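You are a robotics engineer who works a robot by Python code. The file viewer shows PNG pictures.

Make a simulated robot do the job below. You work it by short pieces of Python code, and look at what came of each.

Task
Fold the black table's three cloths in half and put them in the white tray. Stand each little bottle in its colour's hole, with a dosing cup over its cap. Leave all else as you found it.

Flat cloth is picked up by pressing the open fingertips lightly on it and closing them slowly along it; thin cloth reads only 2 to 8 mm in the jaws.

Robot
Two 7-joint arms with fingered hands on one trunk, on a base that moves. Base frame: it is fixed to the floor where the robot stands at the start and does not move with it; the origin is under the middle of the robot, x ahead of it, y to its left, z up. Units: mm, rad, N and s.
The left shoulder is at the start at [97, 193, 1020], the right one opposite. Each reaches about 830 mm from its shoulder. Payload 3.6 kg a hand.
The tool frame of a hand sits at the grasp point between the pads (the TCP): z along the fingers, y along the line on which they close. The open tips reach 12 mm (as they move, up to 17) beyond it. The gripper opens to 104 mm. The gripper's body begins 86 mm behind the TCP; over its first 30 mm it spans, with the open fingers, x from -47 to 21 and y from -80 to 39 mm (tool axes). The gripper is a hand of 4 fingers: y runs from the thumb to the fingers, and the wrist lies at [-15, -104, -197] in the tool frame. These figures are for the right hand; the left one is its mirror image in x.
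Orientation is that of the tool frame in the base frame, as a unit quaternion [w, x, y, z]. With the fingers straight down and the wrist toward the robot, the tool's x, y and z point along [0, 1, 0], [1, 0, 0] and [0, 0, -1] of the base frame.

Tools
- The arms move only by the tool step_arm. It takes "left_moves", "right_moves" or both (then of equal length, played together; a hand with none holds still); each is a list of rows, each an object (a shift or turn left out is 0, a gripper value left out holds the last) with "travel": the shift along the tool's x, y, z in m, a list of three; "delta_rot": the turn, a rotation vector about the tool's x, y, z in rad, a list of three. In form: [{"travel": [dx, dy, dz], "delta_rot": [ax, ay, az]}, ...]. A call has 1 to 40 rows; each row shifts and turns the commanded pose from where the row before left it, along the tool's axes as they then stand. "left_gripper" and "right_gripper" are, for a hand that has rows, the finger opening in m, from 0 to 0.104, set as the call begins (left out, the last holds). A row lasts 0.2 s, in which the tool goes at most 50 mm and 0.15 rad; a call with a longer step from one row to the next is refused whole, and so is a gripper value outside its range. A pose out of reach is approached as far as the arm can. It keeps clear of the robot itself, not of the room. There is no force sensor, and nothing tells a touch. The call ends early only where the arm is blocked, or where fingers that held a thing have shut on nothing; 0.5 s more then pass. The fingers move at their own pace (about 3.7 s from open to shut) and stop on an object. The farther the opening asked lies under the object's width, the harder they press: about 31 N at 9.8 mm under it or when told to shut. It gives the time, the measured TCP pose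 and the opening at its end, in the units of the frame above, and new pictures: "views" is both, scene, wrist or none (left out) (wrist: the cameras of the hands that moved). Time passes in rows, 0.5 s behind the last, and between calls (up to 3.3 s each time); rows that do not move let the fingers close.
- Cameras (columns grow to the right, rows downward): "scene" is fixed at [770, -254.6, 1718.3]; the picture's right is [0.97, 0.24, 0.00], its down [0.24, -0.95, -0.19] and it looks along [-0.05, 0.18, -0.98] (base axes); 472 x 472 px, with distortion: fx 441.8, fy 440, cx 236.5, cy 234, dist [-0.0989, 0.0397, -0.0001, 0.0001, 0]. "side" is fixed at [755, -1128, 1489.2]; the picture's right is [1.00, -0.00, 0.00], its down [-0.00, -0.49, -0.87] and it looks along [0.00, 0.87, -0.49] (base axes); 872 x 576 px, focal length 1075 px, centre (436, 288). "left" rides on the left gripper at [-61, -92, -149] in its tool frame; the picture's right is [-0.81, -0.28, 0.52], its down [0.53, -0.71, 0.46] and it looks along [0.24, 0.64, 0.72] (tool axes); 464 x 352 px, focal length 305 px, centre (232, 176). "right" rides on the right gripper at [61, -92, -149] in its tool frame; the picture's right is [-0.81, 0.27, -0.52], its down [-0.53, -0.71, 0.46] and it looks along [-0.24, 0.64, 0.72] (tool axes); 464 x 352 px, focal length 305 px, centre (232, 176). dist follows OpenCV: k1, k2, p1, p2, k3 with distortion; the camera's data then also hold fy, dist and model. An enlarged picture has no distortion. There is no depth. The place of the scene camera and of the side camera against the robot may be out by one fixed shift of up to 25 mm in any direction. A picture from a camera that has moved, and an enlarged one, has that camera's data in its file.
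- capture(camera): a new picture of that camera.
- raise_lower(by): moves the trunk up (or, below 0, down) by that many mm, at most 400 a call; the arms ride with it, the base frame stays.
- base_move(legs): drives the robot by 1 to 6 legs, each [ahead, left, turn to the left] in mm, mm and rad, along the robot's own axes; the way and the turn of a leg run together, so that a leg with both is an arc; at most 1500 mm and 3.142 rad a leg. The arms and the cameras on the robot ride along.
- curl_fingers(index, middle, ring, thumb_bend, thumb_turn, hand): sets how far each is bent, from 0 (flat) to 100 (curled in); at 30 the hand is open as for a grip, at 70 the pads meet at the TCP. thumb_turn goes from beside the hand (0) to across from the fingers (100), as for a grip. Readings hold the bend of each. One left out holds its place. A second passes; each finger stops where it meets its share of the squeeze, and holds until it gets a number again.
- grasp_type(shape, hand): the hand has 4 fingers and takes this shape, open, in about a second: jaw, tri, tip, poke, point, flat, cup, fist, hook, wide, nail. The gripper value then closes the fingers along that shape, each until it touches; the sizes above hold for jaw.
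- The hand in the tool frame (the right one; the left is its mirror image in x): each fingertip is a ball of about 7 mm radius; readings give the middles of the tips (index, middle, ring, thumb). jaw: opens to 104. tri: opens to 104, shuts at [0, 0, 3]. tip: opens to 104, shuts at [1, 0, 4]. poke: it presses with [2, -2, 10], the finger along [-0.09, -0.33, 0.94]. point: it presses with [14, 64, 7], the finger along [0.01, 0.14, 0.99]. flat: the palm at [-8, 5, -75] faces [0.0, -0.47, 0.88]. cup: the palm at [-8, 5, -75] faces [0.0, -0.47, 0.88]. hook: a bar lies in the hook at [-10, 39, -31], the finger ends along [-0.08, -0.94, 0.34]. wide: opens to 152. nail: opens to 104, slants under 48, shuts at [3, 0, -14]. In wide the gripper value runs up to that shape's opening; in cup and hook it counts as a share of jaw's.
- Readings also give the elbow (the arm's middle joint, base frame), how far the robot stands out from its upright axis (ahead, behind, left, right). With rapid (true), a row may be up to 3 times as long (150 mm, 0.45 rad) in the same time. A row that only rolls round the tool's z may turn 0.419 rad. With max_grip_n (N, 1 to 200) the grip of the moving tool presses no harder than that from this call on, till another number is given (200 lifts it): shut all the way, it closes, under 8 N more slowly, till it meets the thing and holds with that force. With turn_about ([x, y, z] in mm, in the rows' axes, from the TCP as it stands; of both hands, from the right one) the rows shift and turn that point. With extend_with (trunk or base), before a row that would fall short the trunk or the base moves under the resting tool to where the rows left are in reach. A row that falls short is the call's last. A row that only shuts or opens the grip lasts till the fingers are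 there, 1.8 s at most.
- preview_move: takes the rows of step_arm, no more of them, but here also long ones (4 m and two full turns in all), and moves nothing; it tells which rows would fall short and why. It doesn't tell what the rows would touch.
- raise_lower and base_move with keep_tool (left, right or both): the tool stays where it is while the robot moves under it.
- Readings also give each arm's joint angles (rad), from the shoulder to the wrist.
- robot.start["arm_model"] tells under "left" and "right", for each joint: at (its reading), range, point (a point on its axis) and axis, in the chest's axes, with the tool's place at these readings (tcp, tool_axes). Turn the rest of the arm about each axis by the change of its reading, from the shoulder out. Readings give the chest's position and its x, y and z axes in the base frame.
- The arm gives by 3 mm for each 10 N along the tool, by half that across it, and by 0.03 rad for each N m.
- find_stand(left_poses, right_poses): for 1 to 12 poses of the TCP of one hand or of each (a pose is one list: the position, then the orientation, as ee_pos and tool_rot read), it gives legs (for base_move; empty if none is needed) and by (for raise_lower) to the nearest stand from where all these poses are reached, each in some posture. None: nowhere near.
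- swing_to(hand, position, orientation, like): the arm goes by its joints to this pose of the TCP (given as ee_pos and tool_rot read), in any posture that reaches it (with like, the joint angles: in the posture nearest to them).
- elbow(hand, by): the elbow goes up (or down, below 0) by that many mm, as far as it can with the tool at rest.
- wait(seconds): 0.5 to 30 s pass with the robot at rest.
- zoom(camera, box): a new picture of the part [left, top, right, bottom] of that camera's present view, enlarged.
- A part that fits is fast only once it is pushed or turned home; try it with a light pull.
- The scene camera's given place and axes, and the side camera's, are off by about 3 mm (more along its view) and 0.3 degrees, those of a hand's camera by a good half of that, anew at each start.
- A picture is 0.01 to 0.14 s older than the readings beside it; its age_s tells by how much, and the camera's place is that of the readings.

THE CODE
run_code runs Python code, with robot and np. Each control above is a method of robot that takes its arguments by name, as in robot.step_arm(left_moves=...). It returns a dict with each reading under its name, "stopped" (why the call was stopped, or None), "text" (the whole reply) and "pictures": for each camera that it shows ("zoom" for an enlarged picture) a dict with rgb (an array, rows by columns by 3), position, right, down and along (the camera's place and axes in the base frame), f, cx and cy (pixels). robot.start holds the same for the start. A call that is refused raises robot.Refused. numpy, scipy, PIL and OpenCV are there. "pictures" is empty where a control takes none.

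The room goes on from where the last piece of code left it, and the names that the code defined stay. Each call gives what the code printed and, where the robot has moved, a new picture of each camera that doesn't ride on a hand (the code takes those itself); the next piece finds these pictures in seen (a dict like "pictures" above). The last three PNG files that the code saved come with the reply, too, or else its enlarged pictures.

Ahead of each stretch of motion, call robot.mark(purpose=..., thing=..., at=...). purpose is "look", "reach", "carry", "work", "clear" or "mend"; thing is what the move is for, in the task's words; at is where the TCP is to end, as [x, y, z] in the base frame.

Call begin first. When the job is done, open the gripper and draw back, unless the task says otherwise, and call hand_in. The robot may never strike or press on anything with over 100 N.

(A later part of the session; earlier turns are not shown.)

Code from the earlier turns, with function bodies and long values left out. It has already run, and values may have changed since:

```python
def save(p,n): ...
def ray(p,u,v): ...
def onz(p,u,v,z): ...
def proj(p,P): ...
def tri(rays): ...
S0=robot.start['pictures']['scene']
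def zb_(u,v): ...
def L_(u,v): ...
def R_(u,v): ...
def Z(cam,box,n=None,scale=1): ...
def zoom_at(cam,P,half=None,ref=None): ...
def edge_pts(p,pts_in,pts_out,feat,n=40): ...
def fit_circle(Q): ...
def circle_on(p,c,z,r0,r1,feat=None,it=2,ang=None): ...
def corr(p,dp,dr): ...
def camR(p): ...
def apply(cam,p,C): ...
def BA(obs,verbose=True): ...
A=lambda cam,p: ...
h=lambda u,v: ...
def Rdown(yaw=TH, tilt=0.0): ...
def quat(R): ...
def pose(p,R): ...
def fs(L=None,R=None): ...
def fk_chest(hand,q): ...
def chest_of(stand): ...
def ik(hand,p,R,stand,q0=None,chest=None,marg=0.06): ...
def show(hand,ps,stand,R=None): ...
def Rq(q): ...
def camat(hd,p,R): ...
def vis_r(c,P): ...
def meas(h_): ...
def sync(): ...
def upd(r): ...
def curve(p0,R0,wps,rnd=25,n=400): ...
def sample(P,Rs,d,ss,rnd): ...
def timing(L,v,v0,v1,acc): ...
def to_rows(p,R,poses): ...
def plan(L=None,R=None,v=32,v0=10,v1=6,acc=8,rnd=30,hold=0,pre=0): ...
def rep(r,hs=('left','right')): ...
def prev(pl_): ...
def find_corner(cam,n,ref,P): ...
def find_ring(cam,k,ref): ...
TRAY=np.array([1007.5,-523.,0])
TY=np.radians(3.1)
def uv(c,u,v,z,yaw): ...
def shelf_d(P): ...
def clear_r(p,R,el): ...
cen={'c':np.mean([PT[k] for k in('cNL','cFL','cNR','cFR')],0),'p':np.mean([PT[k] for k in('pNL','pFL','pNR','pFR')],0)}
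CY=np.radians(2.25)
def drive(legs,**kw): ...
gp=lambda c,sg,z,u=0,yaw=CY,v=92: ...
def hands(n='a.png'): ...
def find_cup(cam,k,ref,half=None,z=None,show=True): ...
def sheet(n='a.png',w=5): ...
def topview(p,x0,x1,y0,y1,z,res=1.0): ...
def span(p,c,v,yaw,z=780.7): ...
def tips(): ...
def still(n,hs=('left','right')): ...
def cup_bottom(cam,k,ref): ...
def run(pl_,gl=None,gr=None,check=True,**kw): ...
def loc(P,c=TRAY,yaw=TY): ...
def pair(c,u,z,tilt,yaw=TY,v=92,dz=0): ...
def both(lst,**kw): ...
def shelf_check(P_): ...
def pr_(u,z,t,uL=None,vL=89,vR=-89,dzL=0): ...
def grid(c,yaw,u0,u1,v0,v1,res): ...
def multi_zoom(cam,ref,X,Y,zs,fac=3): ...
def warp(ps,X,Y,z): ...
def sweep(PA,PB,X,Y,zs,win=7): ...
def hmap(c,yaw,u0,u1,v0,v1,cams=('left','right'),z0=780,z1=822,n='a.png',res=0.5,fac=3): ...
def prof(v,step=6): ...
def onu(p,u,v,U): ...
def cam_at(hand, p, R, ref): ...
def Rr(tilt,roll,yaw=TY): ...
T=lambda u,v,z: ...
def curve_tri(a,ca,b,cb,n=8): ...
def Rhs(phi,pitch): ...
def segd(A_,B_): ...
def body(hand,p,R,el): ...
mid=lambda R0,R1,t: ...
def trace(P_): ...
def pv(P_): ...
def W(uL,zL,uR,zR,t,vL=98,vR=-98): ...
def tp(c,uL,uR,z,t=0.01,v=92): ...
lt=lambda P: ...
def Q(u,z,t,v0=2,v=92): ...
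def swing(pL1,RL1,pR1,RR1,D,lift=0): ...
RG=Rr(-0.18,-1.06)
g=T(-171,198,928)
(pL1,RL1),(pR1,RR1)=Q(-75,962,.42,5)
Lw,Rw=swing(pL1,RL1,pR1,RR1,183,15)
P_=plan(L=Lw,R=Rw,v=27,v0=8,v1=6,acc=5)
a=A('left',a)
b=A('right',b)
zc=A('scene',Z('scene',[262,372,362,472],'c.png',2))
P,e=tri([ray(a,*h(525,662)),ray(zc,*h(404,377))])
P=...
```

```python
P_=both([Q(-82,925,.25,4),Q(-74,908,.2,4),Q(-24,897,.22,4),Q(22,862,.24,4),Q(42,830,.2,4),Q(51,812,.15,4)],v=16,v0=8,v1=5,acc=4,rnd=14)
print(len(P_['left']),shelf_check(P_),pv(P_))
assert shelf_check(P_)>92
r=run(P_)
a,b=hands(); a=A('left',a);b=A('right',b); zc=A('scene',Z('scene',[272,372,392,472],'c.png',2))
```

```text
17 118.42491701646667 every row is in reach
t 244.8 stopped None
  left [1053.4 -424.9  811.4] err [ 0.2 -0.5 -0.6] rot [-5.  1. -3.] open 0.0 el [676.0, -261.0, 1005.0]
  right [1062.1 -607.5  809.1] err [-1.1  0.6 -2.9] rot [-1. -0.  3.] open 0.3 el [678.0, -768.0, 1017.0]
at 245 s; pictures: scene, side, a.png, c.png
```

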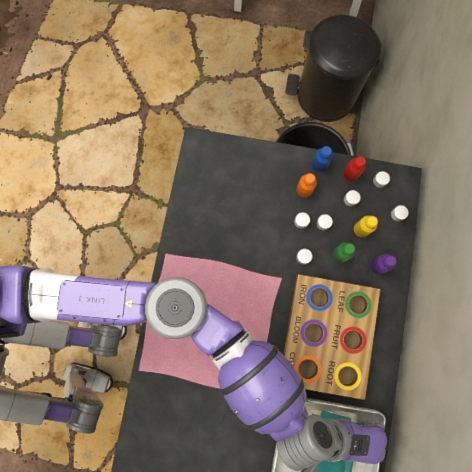

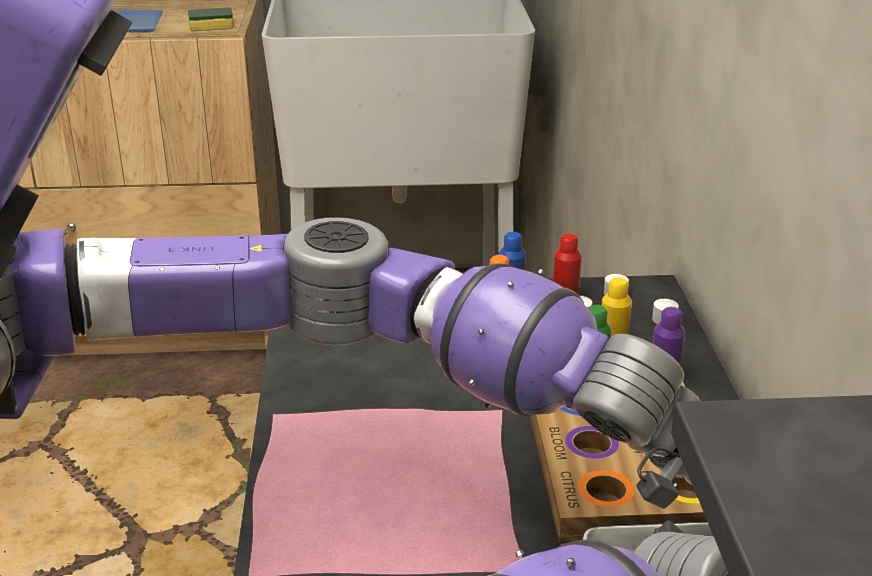

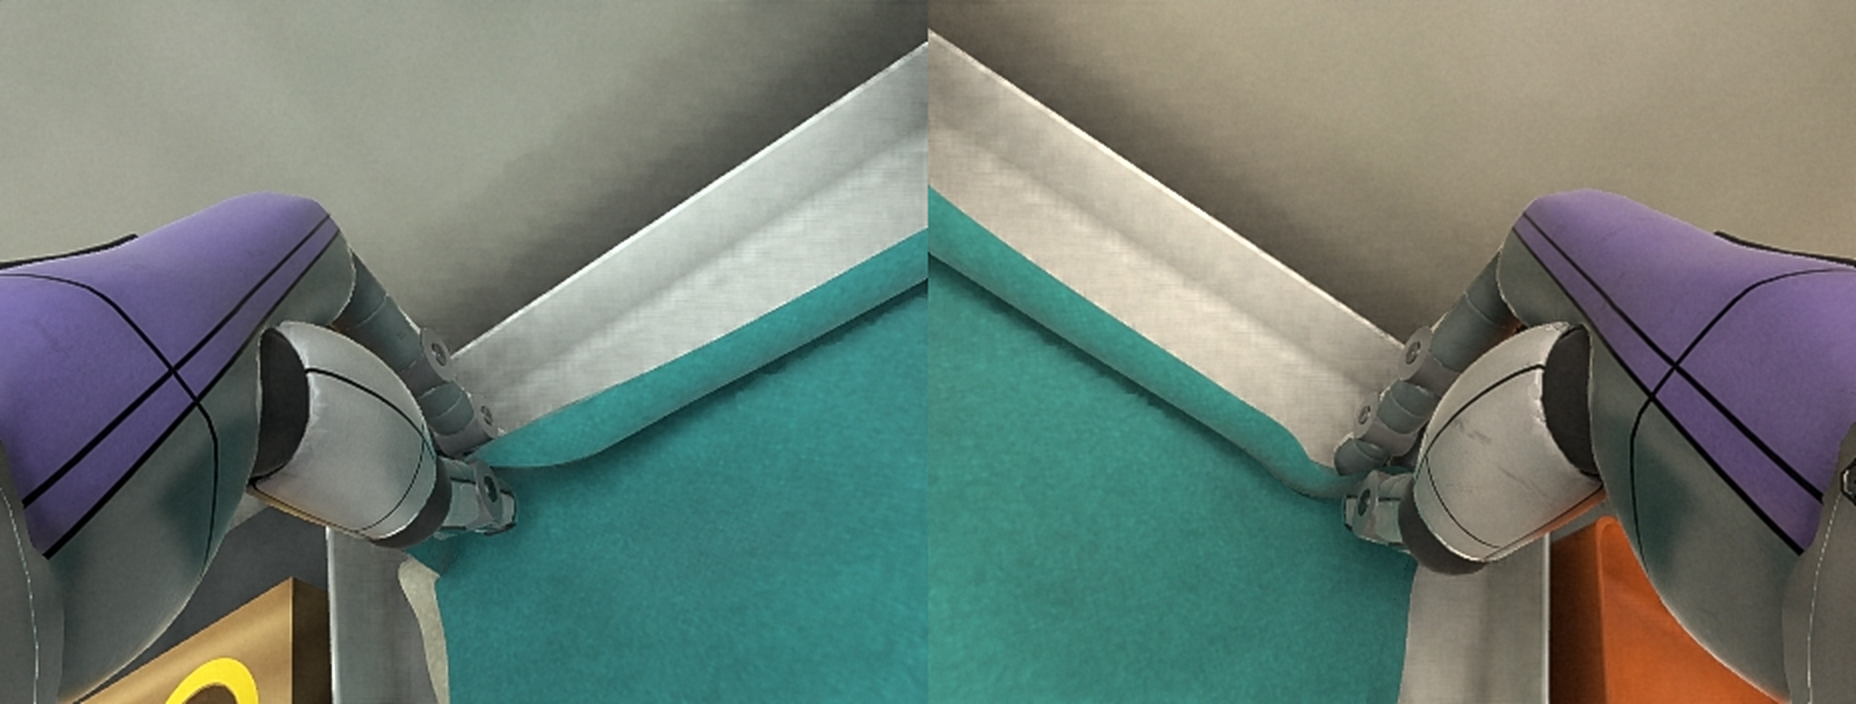

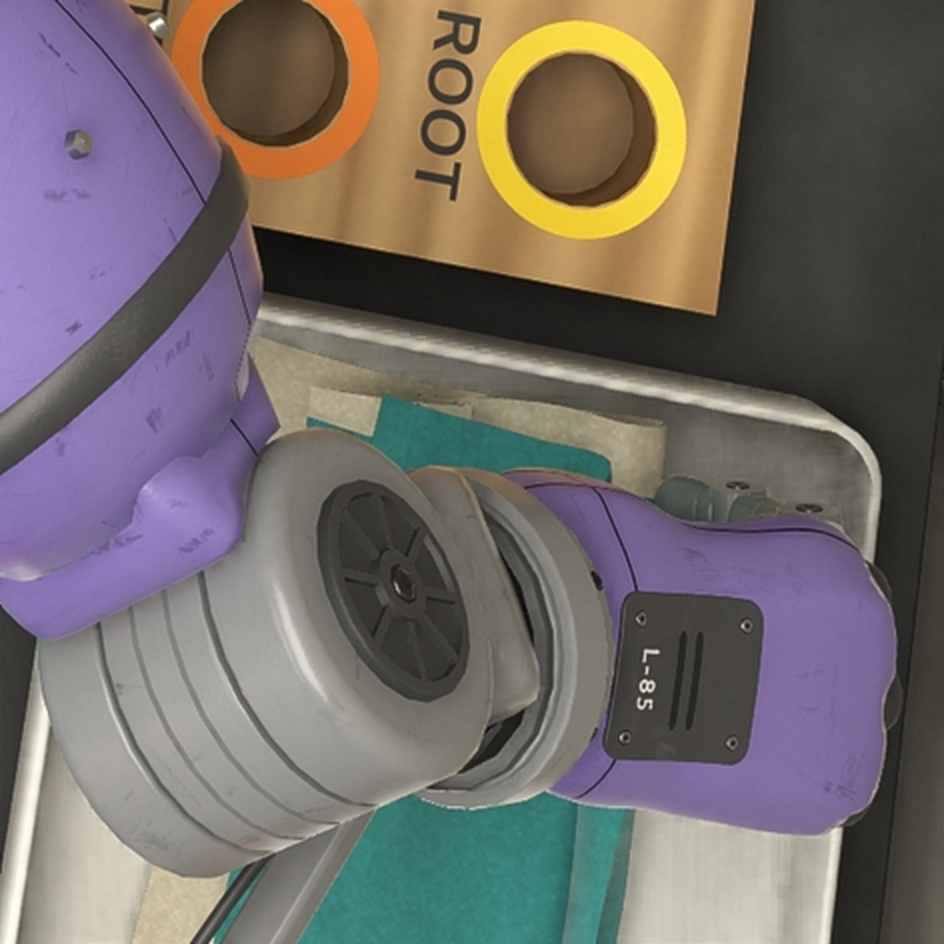

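```python
sp_=A('scene',S0) if 'rgb' in S0 else None
us,vs,X,Y=grid(cen['p'],CY,-140,140,-140,140,0.5)
im=warp([dict(sp_)],X,Y,780.7); m=(im[...,0]-im[...,1])
for v in (110,92,60,0,-60,-92,-110):
    i=np.argmin(abs(vs-v)); row=m[i-4:i+5].mean(0); th=np.median(row[200:360])/2; idx=np.where(row>th)[0]
    print(v,us[idx[0]],us[idx[-1]],(us[idx[0]]+us[idx[-1]])/2)
for u in (0,):
    j=np.argmin(abs(us-u)); col=m[:,j-4:j+5].mean(1); idx=np.where(col>np.median(col[200:360])/2)[0]; print('v',vs[idx[0]],vs[idx[-1]])
hovp=tp(cen['p'],0,0,810,.015)
P_=both([Q(20,868,.2,4),tp(cen['p'],130,130,872,.1,92),tp(cen['p'],15,15,845,.03),hovp],v=40,v0=12,v1=6,acc=8,rnd=40)
print(pv(P_),[x[:2] for x in trace(P_)],shelf_check(P_))
```

```text
110 -126.0 124.5 -0.75
92 -125.5 122.5 -1.5
60 -128.0 119.5 -4.25
0 -134.5 120.0 -7.25
-60 -129.0 118.0 -5.5
-92 -127.0 120.5 -3.25
-110 -127.0 123.0 -2.0
v 132.0 -122.5
every row is in reach [(208, 139), (208, 139), (208, 139), (208, 139), (208, 139), (208, 139), (208, 139), (208, 139), (208, 139), (208, 139), (208, 139), (208, 139), (208, 139), (208, 139), (208, 139), (208, 139), (208, 139)] 134.40860050508957
at 245 s; pictures: scene, side
```

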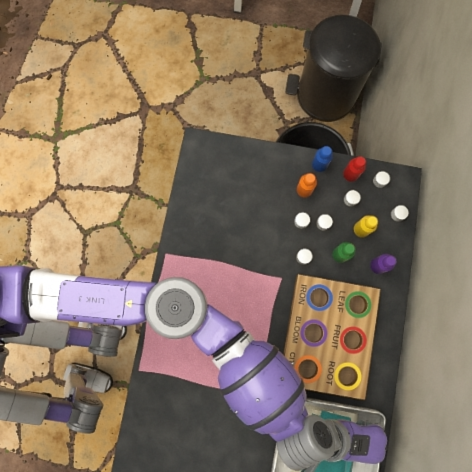

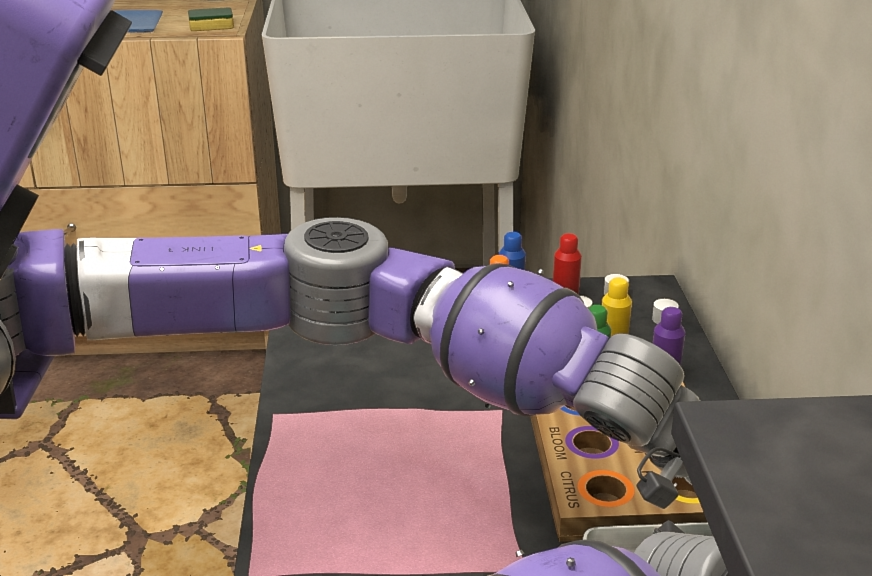

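```python
robot.mark(purpose='clear',thing='teal cloth',at=[float(x) for x in T(-105,20,880)])
P_=both([Q(58,820,.15,4),Q(54,850,.16,4),Q(0,876,.16,8),Q(-105,880,.12,25)],v=32,v0=5,v1=14,acc=6,rnd=25,pre=2)
r=run(P_,gl=27,gr=27)
a,b=hands(); a=A('left',a);b=A('right',b); zc=A('scene',Z('scene',[272,372,392,472],'c.png',2))
```

```text
t 248.7 stopped None
  left [ 896.1 -412.4  879.4] err [-0.2 -0.6 -0.6] rot [-6.  1. -1.] open 27.5 el [630.0, -150.0, 1046.0]
  right [ 905.6 -595.3  877.9] err [-0.7  0.3 -2.1] rot [ 5.  1. -3.] open 27.2 el [634.0, -867.0, 1078.0]
at 249 s; pictures: scene, side, a.png, c.png
```

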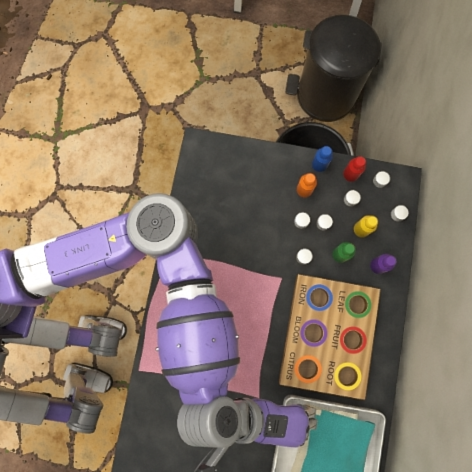

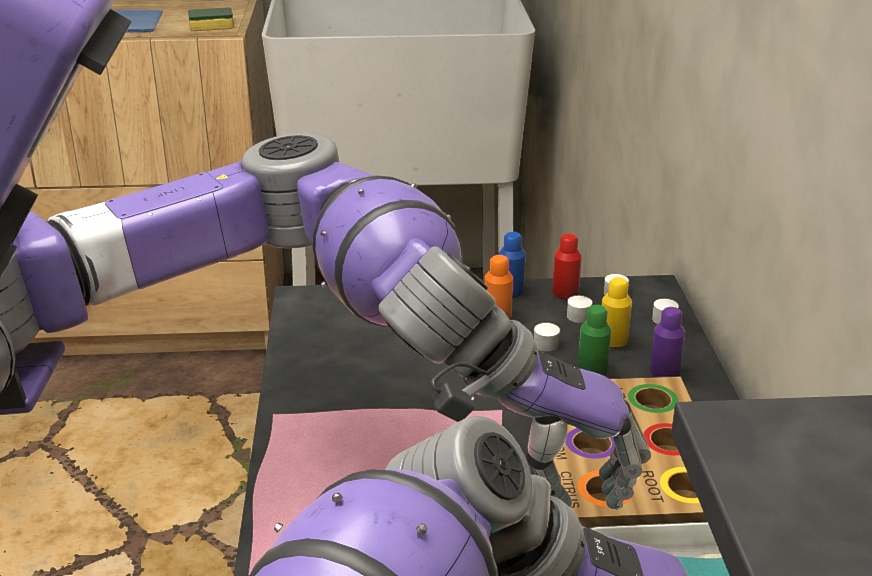

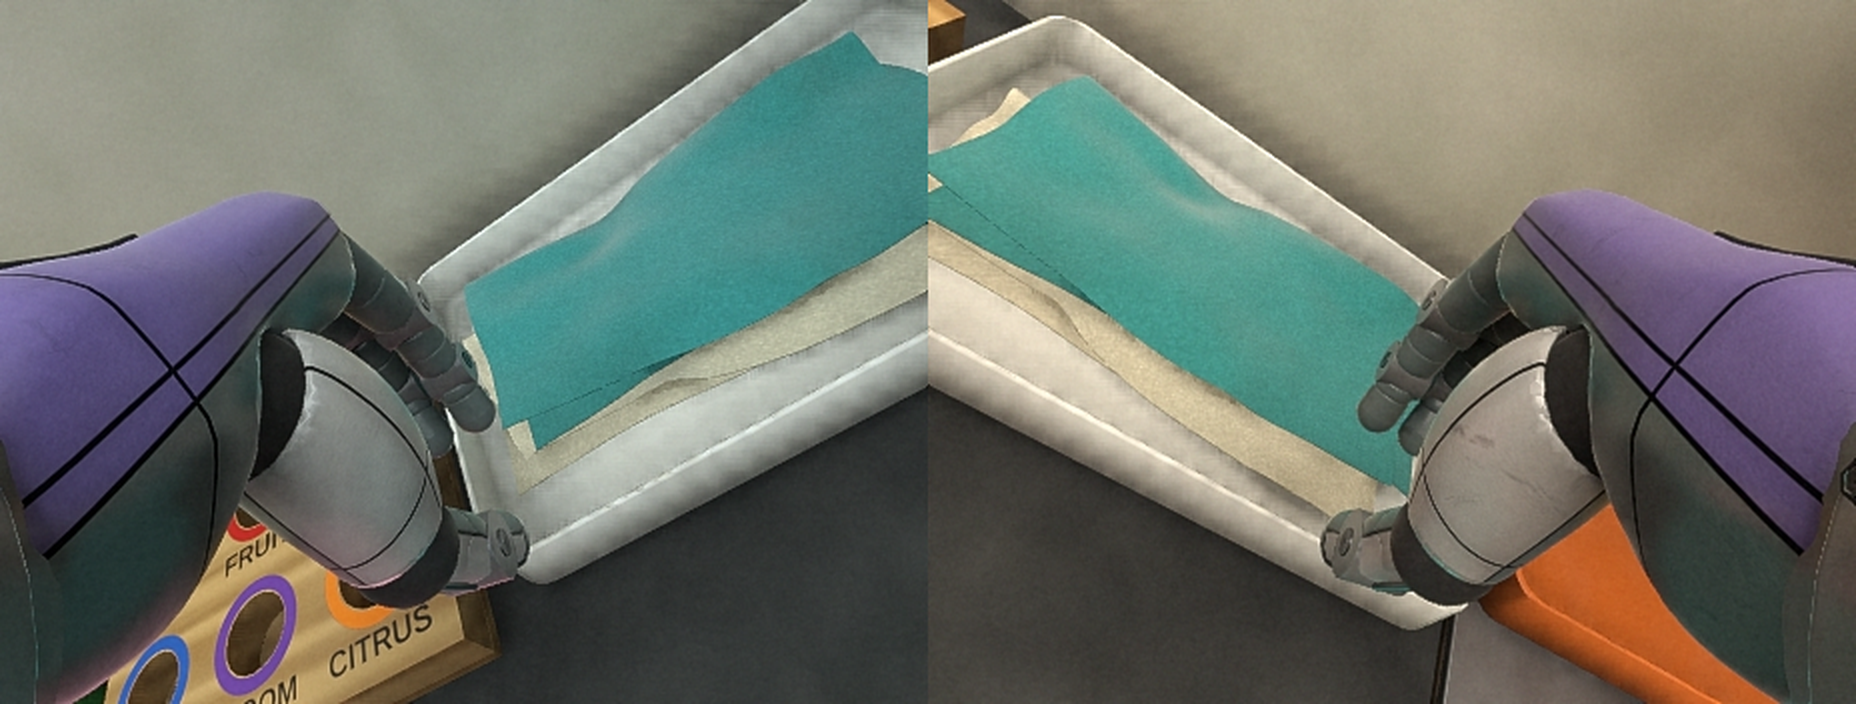

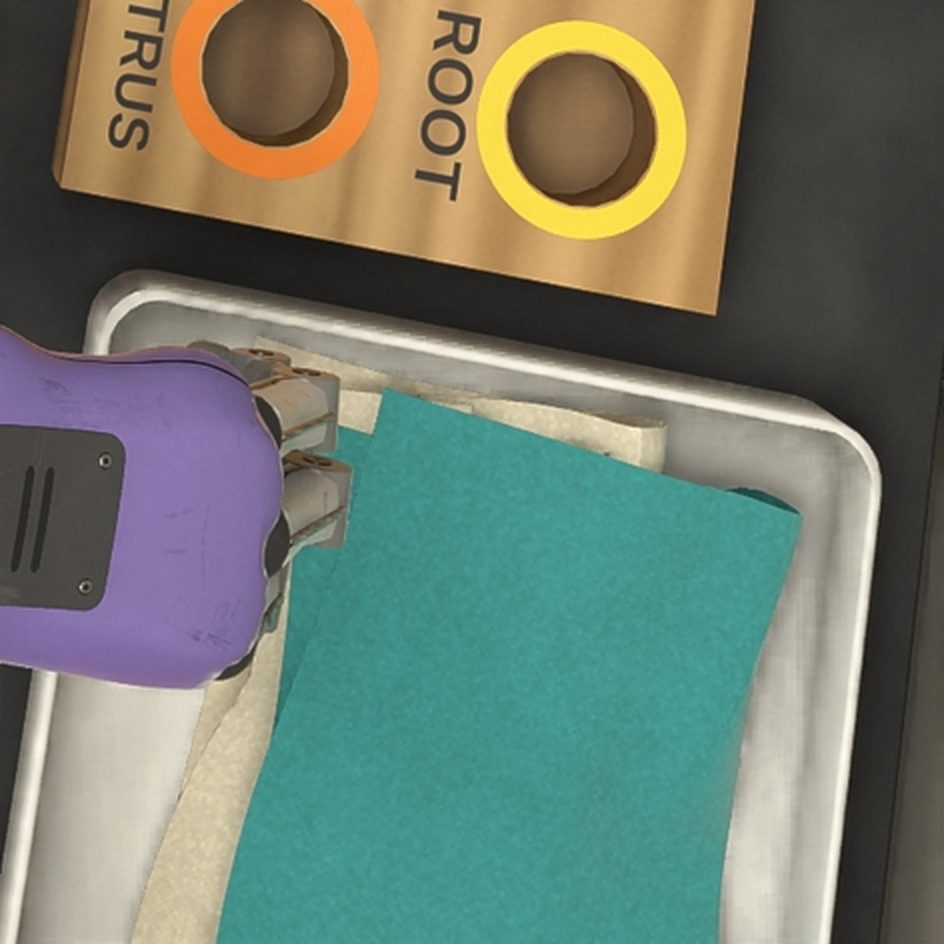

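```python
print('top edge',[loc(onz(zc,*h(*x),793)).round(0).tolist() for x in [(385,388),(335,570),(275,730),(217,940)]])
print('bottom edge',[loc(onz(zc,*h(*x),791)).round(0).tolist() for x in [(308,420),(290,570),(277,715)]])
print('fold',[loc(onz(zc,*h(*x),803)).round(0).tolist() for x in [(800,515),(750,690),(722,850)]])
print('R top edge',[loc(onz(b,*h(x-928,y),791)).round(0).tolist() for x,y in [(1103,310),(1200,380),(1300,440),(1405,490)]])
for nm,pa,pb in [('foldL',(466,290),(1088,76))]:
    P,e=tri([ray(a,*h(*pa)),ray(b,*h(pb[0]-928,pb[1]))]); print(nm,loc(P).round(0),P[2].round(0),e)
print('foldR',[loc(onz(a,*h(855,32),z)).round(0).tolist() for z in (800,810,820)])
us,vs,Hm,Sc=hmap(TRAY,TY,-100,100,-150,150,z0=782,z1=826,n='c.png')
for v in (100,50,0,-50,-80):
    i=np.argmin(abs(vs-v)); print(v,[(int(us[j]),int(Hm[i,j])) for j in range(60,390,20) if Sc[i,j]>0.35])
Z('right',[190,170,260,260],'b.png',2); Z('left',[390,0,464,120],'a.png',2)
```

```text
top edge [[-23.0, 134.0], [-29.0, 88.0], [-39.0, 47.0], [-45.0, -4.0]]
bottom edge [[-41.0, 122.0], [-40.0, 85.0], [-38.0, 50.0]]
fold [[83.0, 125.0], [76.0, 81.0], [74.0, 43.0]]
R top edge [[-39.0, 41.0], [-45.0, -9.0], [-46.0, -60.0], [-40.0, -118.0]]
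foldL [ 88. 126.] 794.0 [1.1, 1.1]
foldR [[73.0, -114.0], [60.0, -106.0], [47.0, -98.0]]
100 [(-50, 783), (-40, 788), (-30, 795), (-20, 787), (-10, 788), (0, 788), (10, 788), (20, 790), (30, 791), (40, 795), (50, 823), (60, 815), (70, 807), (80, 796), (90, 792)]
50 [(-70, 799), (-60, 788), (-50, 789), (-40, 795), (-30, 793), (-20, 795), (-10, 797), (0, 797), (10, 796), (20, 795), (30, 796), (40, 795), (50, 792), (60, 803), (70, 795), (80, 790), (90, 818)]
0 [(-70, 793), (-60, 810), (-50, 786), (-40, 783), (-30, 796), (-20, 798), (0, 798), (10, 799), (20, 798), (30, 799), (40, 798), (50, 799), (60, 799), (80, 822), (90, 824)]
-50 [(-50, 796), (-40, 784), (-30, 786), (-10, 787), (0, 788), (10, 788), (20, 789), (30, 791), (40, 793), (50, 793), (60, 799), (70, 801), (90, 824)]
-80 [(0, 788), (10, 787), (40, 790), (50, 820), (60, 798), (70, 800), (80, 804), (90, 824)]
at 249 s; pictures: c.png, b.png, a.png
```

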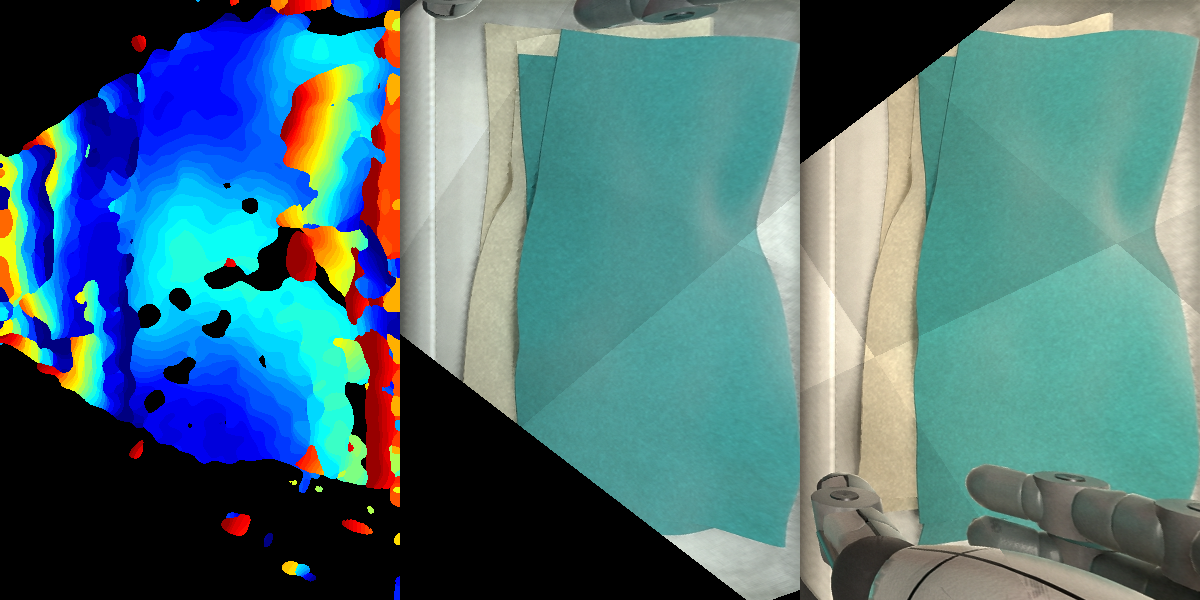

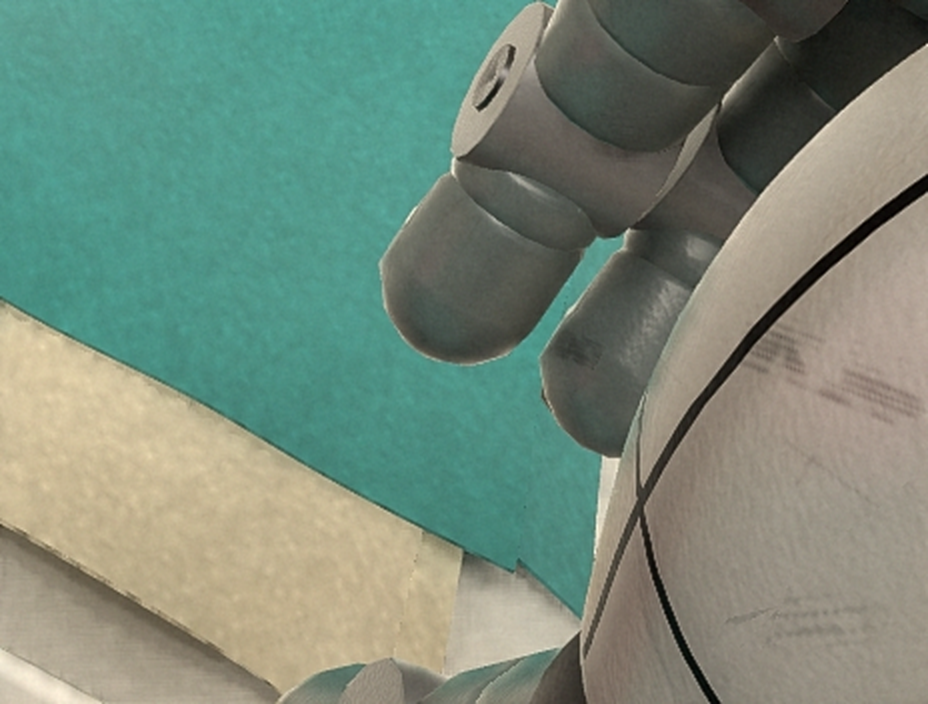

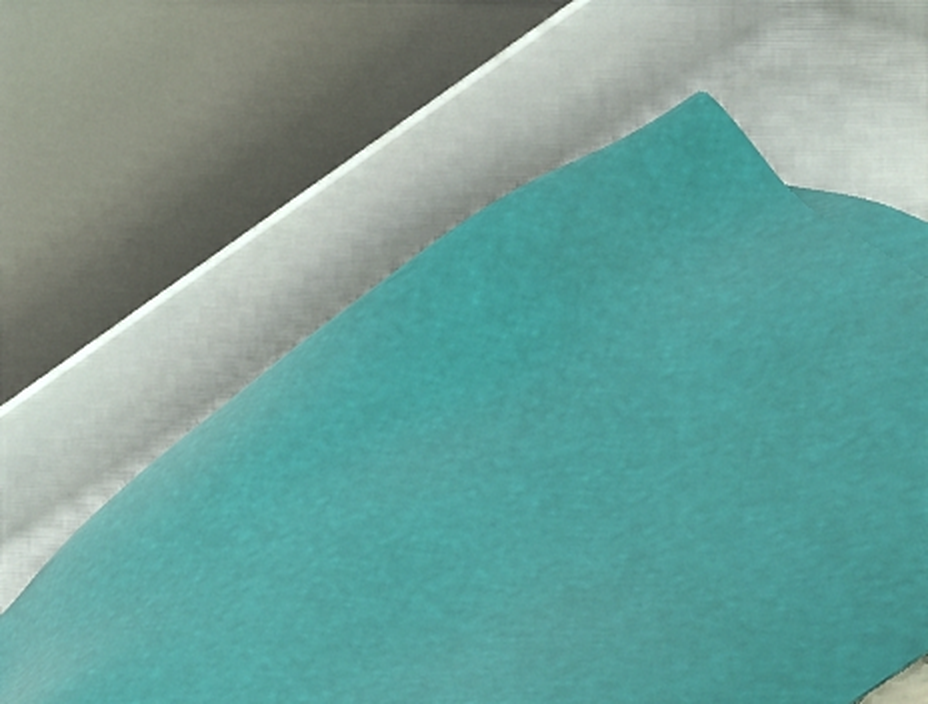

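```python
def tp(c,uL,uR,z,t=0.01,v=92,v0=0): R=Rdown(CY,t); return (uv(c,uL,v0+v,z,CY),R),(uv(c,uR,v0-v,z,CY),R)
hovp=tp(cen['p'],-1,-2,806,.015,92,3)
robot.mark(purpose='reach',thing='pink cloth',at=[float(x) for x in (hovp[0][0]+hovp[1][0])/2])
P_=both([tp(cen['p'],20,20,850,.04,92,-15),hovp],v=42,v0=14,v1=6,acc=8,rnd=50)
r=run(P_,gl=77,gr=77); tips()
a,b=hands(); a=A('left',a);b=A('right',b)
```

```text
t 251.6 stopped None
  left [ 715.  -184.4  804.6] err [-0.6 -0.4 -1.4] rot [-5. -1. -3.] open 77.1 el [369.0, -8.0, 1020.0]
  right [ 720.9 -367.2  805.2] err [-0.9  0.7 -0.8] rot [ 4. -0.  0.] open 78.1 el [680.0, -666.0, 1045.0]
left [41.0, 41.0, 40.0, 40.0, 99.0] [[759.7, -189.0, 801.7], [759.0, -171.8, 800.4], [761.1, -154.3, 804.2], [668.5, -185.7, 800.5]]
right [41.0, 40.0, 40.0, 40.0, 99.0] [[765.9, -359.4, 801.6], [767.6, -376.5, 802.3], [767.7, -394.3, 806.1], [675.6, -368.9, 801.5]]
at 252 s; pictures: scene, side, a.png
```

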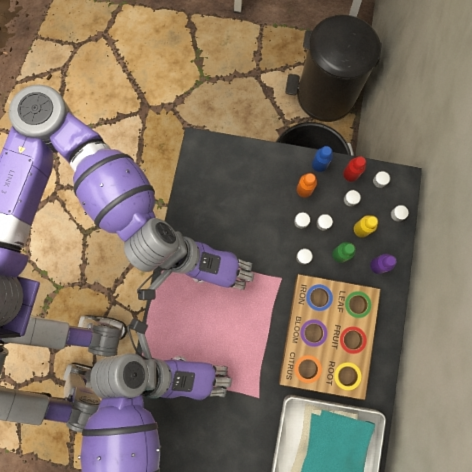

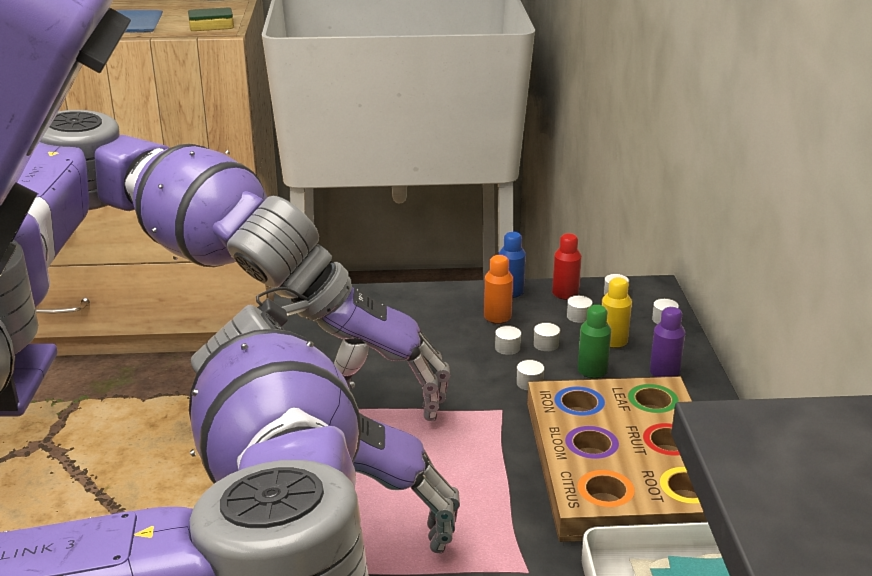

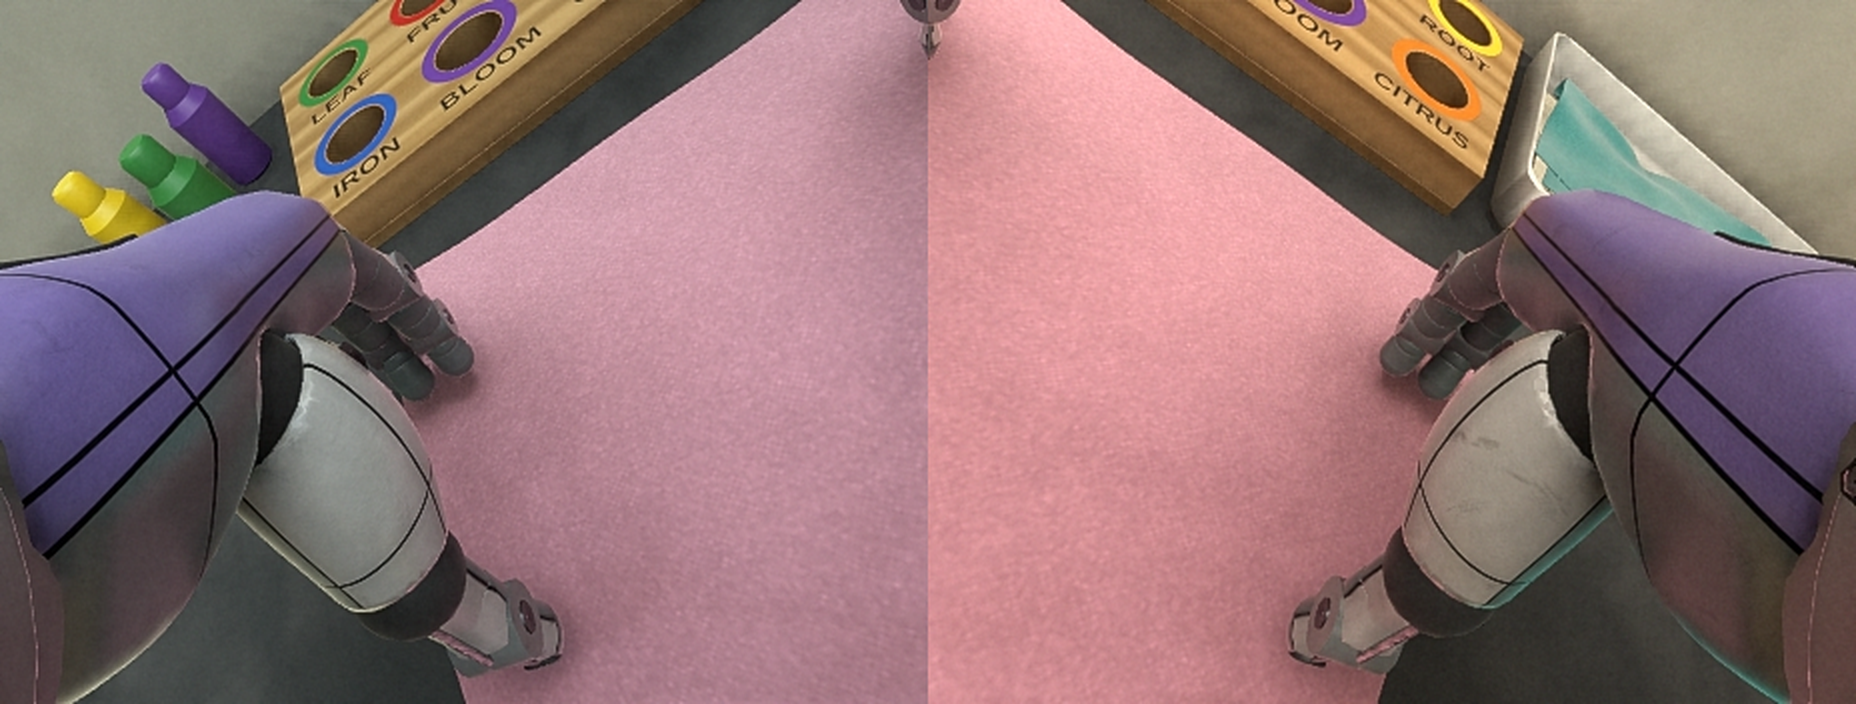

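```python
gL=(uv(cen['p'],0.5,95,790.6,CY),Rdown(CY,0.013)); gR=(uv(cen['p'],-1.2,-89,789.7,CY),Rdown(CY,0.013))
r=run(plan(L=[gL],R=[gR],v=9,v0=8,v1=2,acc=3)); tips()
robot.mark(purpose='work',thing='pink cloth',at=[float(x) for x in (gL[0]+gR[0])/2])
r=run(still(6),gl=44,gr=44,max_grip_n=7.9); tips()
a,b=hands(); a=A('left',a);b=A('right',b)
```

```text
t 252.5 stopped None
  left [ 717.3 -184.7  791.4] err [ 0.3 -0.8  0.8] rot [-3. -1. -3.] open 77.1 el [374.0, -8.0, 1017.0]
  right [ 722.1 -366.8  791.8] err [-0.5  1.1  2.1] rot [5. 2. 0.] open 78.1 el [681.0, -668.0, 1014.0]
left [41.0, 41.0, 40.0, 40.0, 99.0] [[762.0, -189.3, 788.4], [761.3, -172.1, 787.2], [763.4, -154.6, 791.0], [670.8, -186.0, 787.3]]
right [41.0, 40.0, 40.0, 40.0, 99.0] [[767.1, -359.0, 788.0], [768.7, -376.1, 788.7], [768.9, -393.9, 792.5], [676.8, -368.5, 788.3]]
t 255.0 stopped None
  left [ 716.8 -185.   791.8] err [-0.2 -1.1  1.2] rot [-3. -1. -3.] open 33.3 el [374.0, -8.0, 1017.0]
  right [ 721.  -366.5  791.7] err [-1.6  1.4  2. ] rot [7. 9. 0.] open 36.2 el [681.0, -668.0, 1014.0]
left [61.0, 59.0, 64.0, 55.0, 100.0] [[736.2, -190.9, 788.5], [737.7, -173.3, 789.6], [731.1, -156.3, 792.0], [688.9, -186.3, 788.6]]
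right [61.0, 57.0, 63.0, 55.0, 100.0] [[739.8, -359.0, 787.7], [744.9, -376.0, 789.4], [739.1, -393.5, 792.1], [692.0, -367.5, 788.5]]
at 255 s; pictures: scene, side, a.png
```

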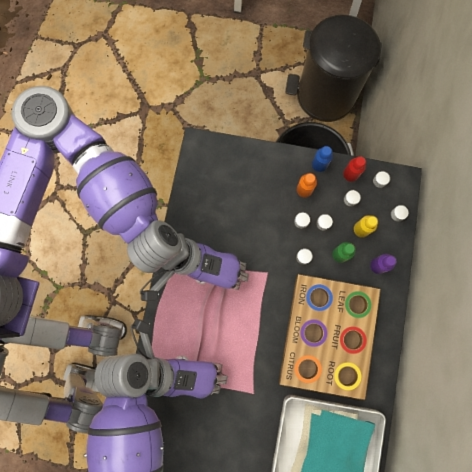

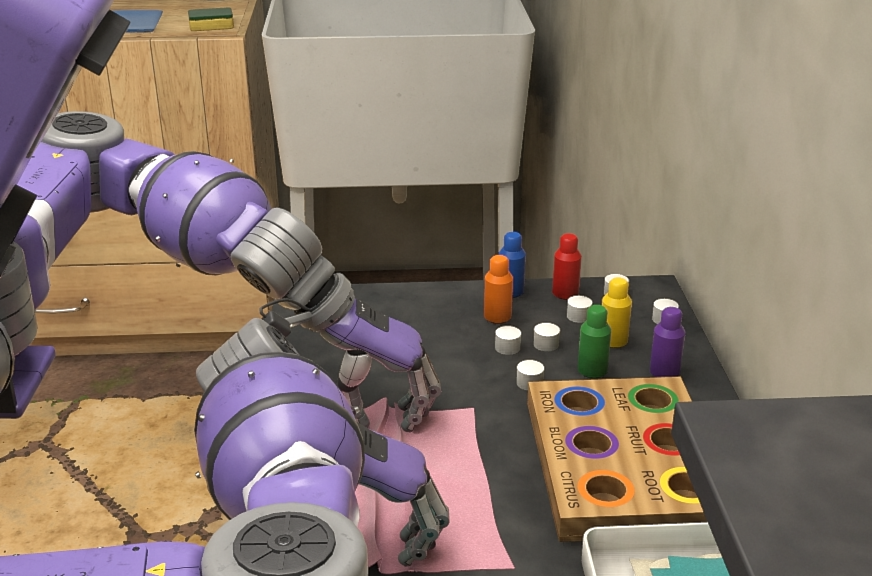

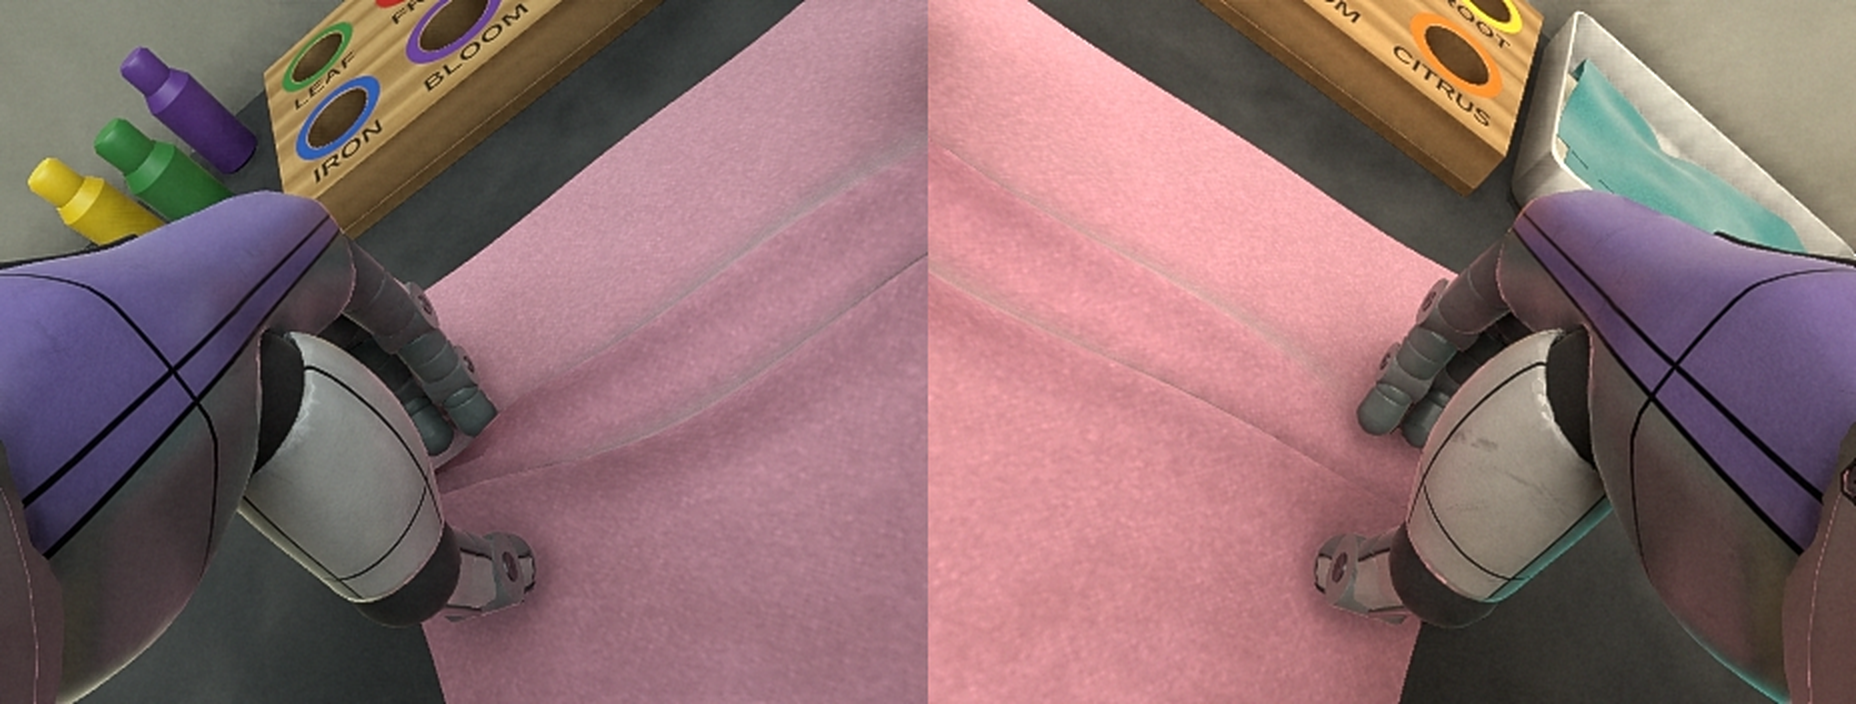

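```python
us,vs,Hm,Sc=hmap(cen['p'],CY,-70,130,-130,130,z0=776,z1=812,n='c.png')
for v in (30,15,0,-15,-30):
    i=np.argmin(abs(vs-v)); print(v,[(int(us[j]),int(Hm[i,j])) for j in range(40,240,6) if Sc[i,j]>0.3])
zc=A('scene',Z('scene',[135,255,275,395],'b.png',2)); zs=A('side',Z('side',[300,380,520,576],'a.png'))
```

```text
30 [(-32, 803), (-26, 799), (-23, 798), (-20, 796), (-11, 784), (-8, 783), (-5, 782), (-2, 782), (1, 783), (4, 784), (7, 789), (10, 793), (13, 793), (16, 788), (19, 786), (22, 783), (25, 783), (28, 783), (31, 783), (34, 783), (37, 783), (40, 783), (43, 783), (46, 782), (49, 782)]
15 [(-50, 794), (-47, 793), (-44, 791), (-35, 782), (-32, 782), (-29, 783), (-26, 785), (-23, 792), (-20, 792), (-8, 783), (-5, 782), (-2, 782), (1, 783), (4, 785), (7, 786), (10, 791), (13, 792), (25, 783), (28, 782), (31, 782), (34, 782), (37, 782), (40, 782), (43, 783), (46, 783), (49, 783)]
0 [(-50, 799), (-44, 781), (-41, 782), (-38, 782), (-35, 782), (-32, 783), (-29, 783), (-26, 784), (-23, 789), (-20, 791), (-17, 794), (-11, 783), (-8, 783), (-5, 783), (-2, 783), (1, 783), (4, 784), (7, 786), (10, 791), (13, 793), (16, 793), (19, 793), (25, 783), (28, 782), (31, 782), (34, 782), (37, 782), (40, 782), (43, 782), (46, 782), (49, 782)]
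-15 [(-20, 794), (-17, 794), (-5, 783), (-2, 783), (1, 783), (4, 784), (7, 786), (10, 791), (13, 792), (16, 793), (19, 791), (22, 784), (25, 784), (28, 783), (31, 782), (34, 782), (37, 782), (40, 782), (43, 781), (46, 781), (49, 781)]
-30 [(-5, 783), (-2, 783), (1, 783), (4, 784), (7, 785), (10, 789), (13, 790), (16, 791), (19, 792), (22, 786), (25, 784), (28, 783), (31, 782), (34, 782), (37, 782), (40, 782), (43, 782), (46, 781), (49, 781)]
at 255 s; pictures: c.png, b.png, a.png
```

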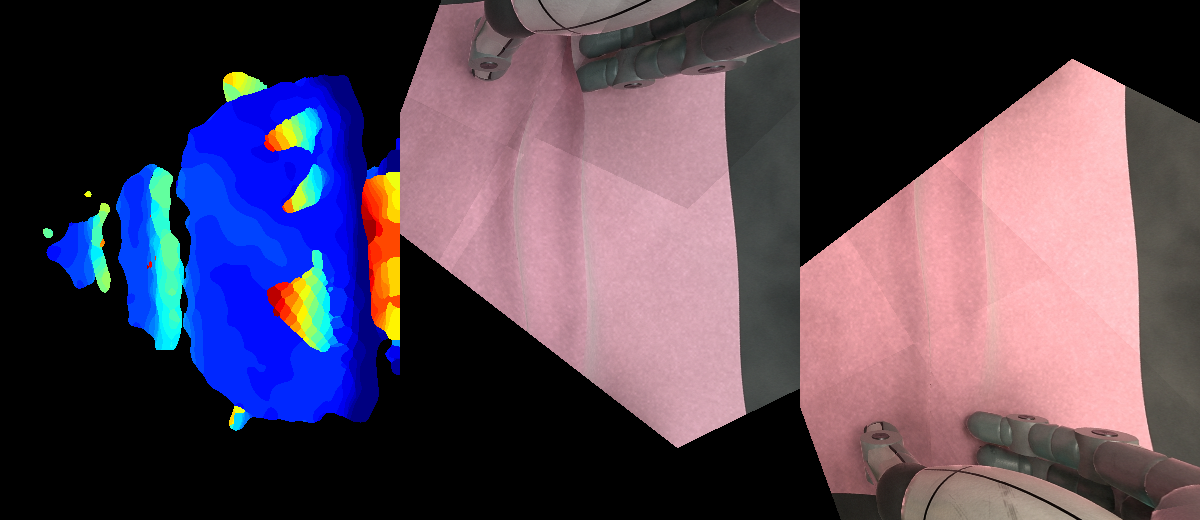

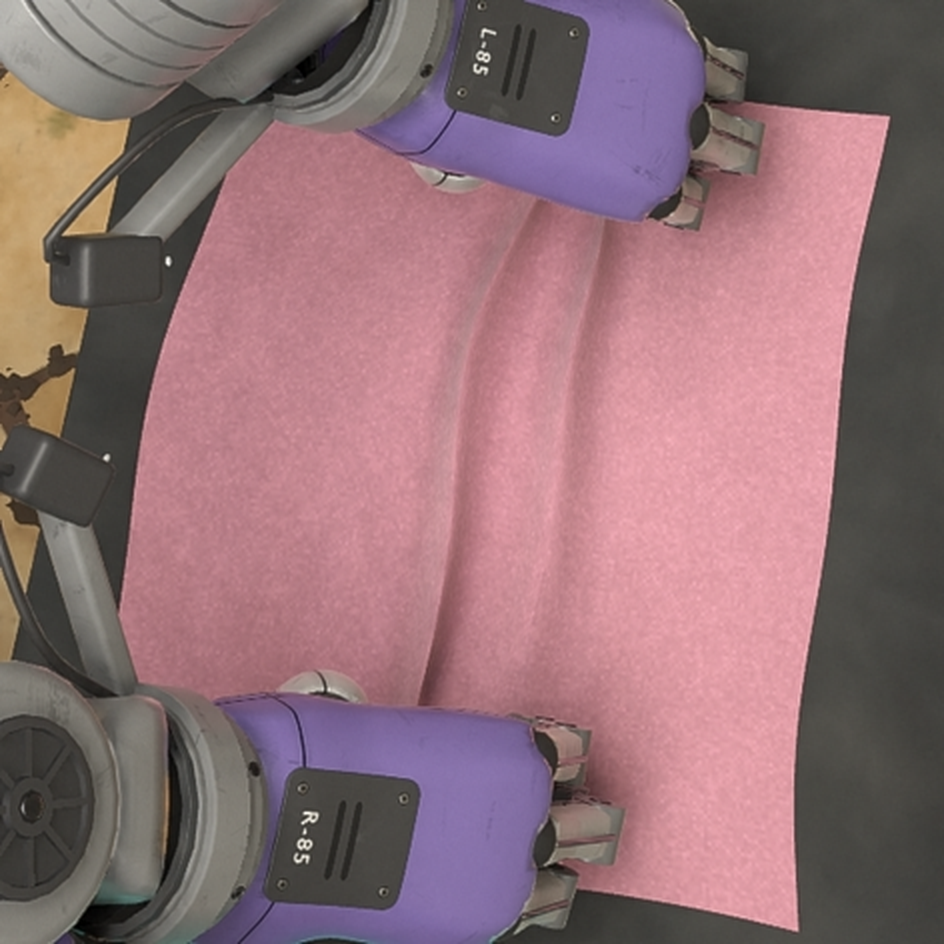

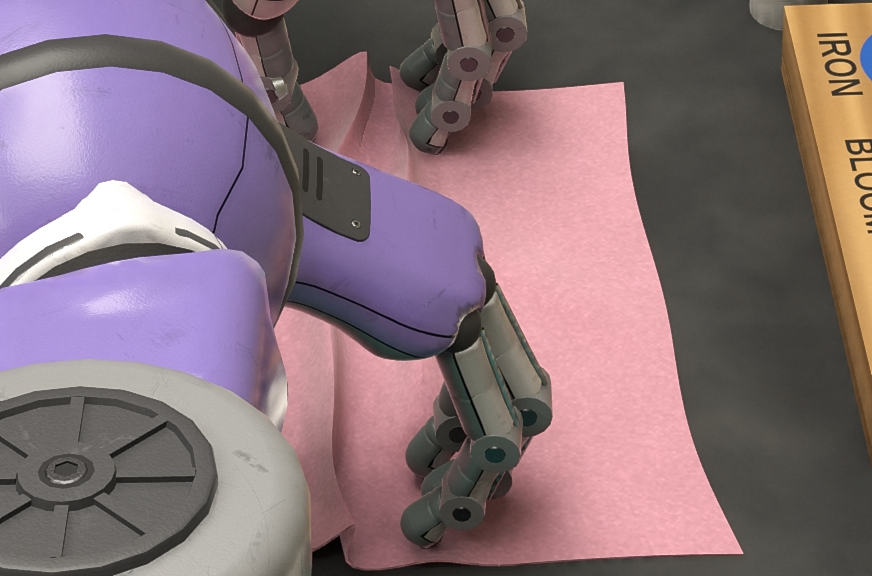

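```python
r=run(still(3,('left',)),gl=56); tips()
a,b=hands(); a=A('left',a);b=A('right',b)
zc=A('scene',Z('scene',[135,255,275,395],'b.png',2)); zs=A('side',Z('side',[340,380,460,460],'c.png'))
```

```text
t 256.6 stopped None
  left [ 718.1 -184.7  791.8] err [ 1.1 -0.8  1.2] rot [-4. -3. -3.] open 56.3 el [374.0, -8.0, 1017.0]
left [48.0, 49.0, 49.0, 49.0, 100.0] [[753.7, -189.9, 788.4], [752.7, -171.5, 788.1], [753.0, -155.1, 791.9], [681.0, -186.1, 788.6]]
right [61.0, 58.0, 64.0, 55.0, 100.0] [[739.1, -360.2, 788.1], [745.2, -376.1, 789.6], [738.9, -392.8, 791.6], [692.3, -367.7, 788.3]]
at 257 s; pictures: scene, side, a.png, b.png, c.png
```

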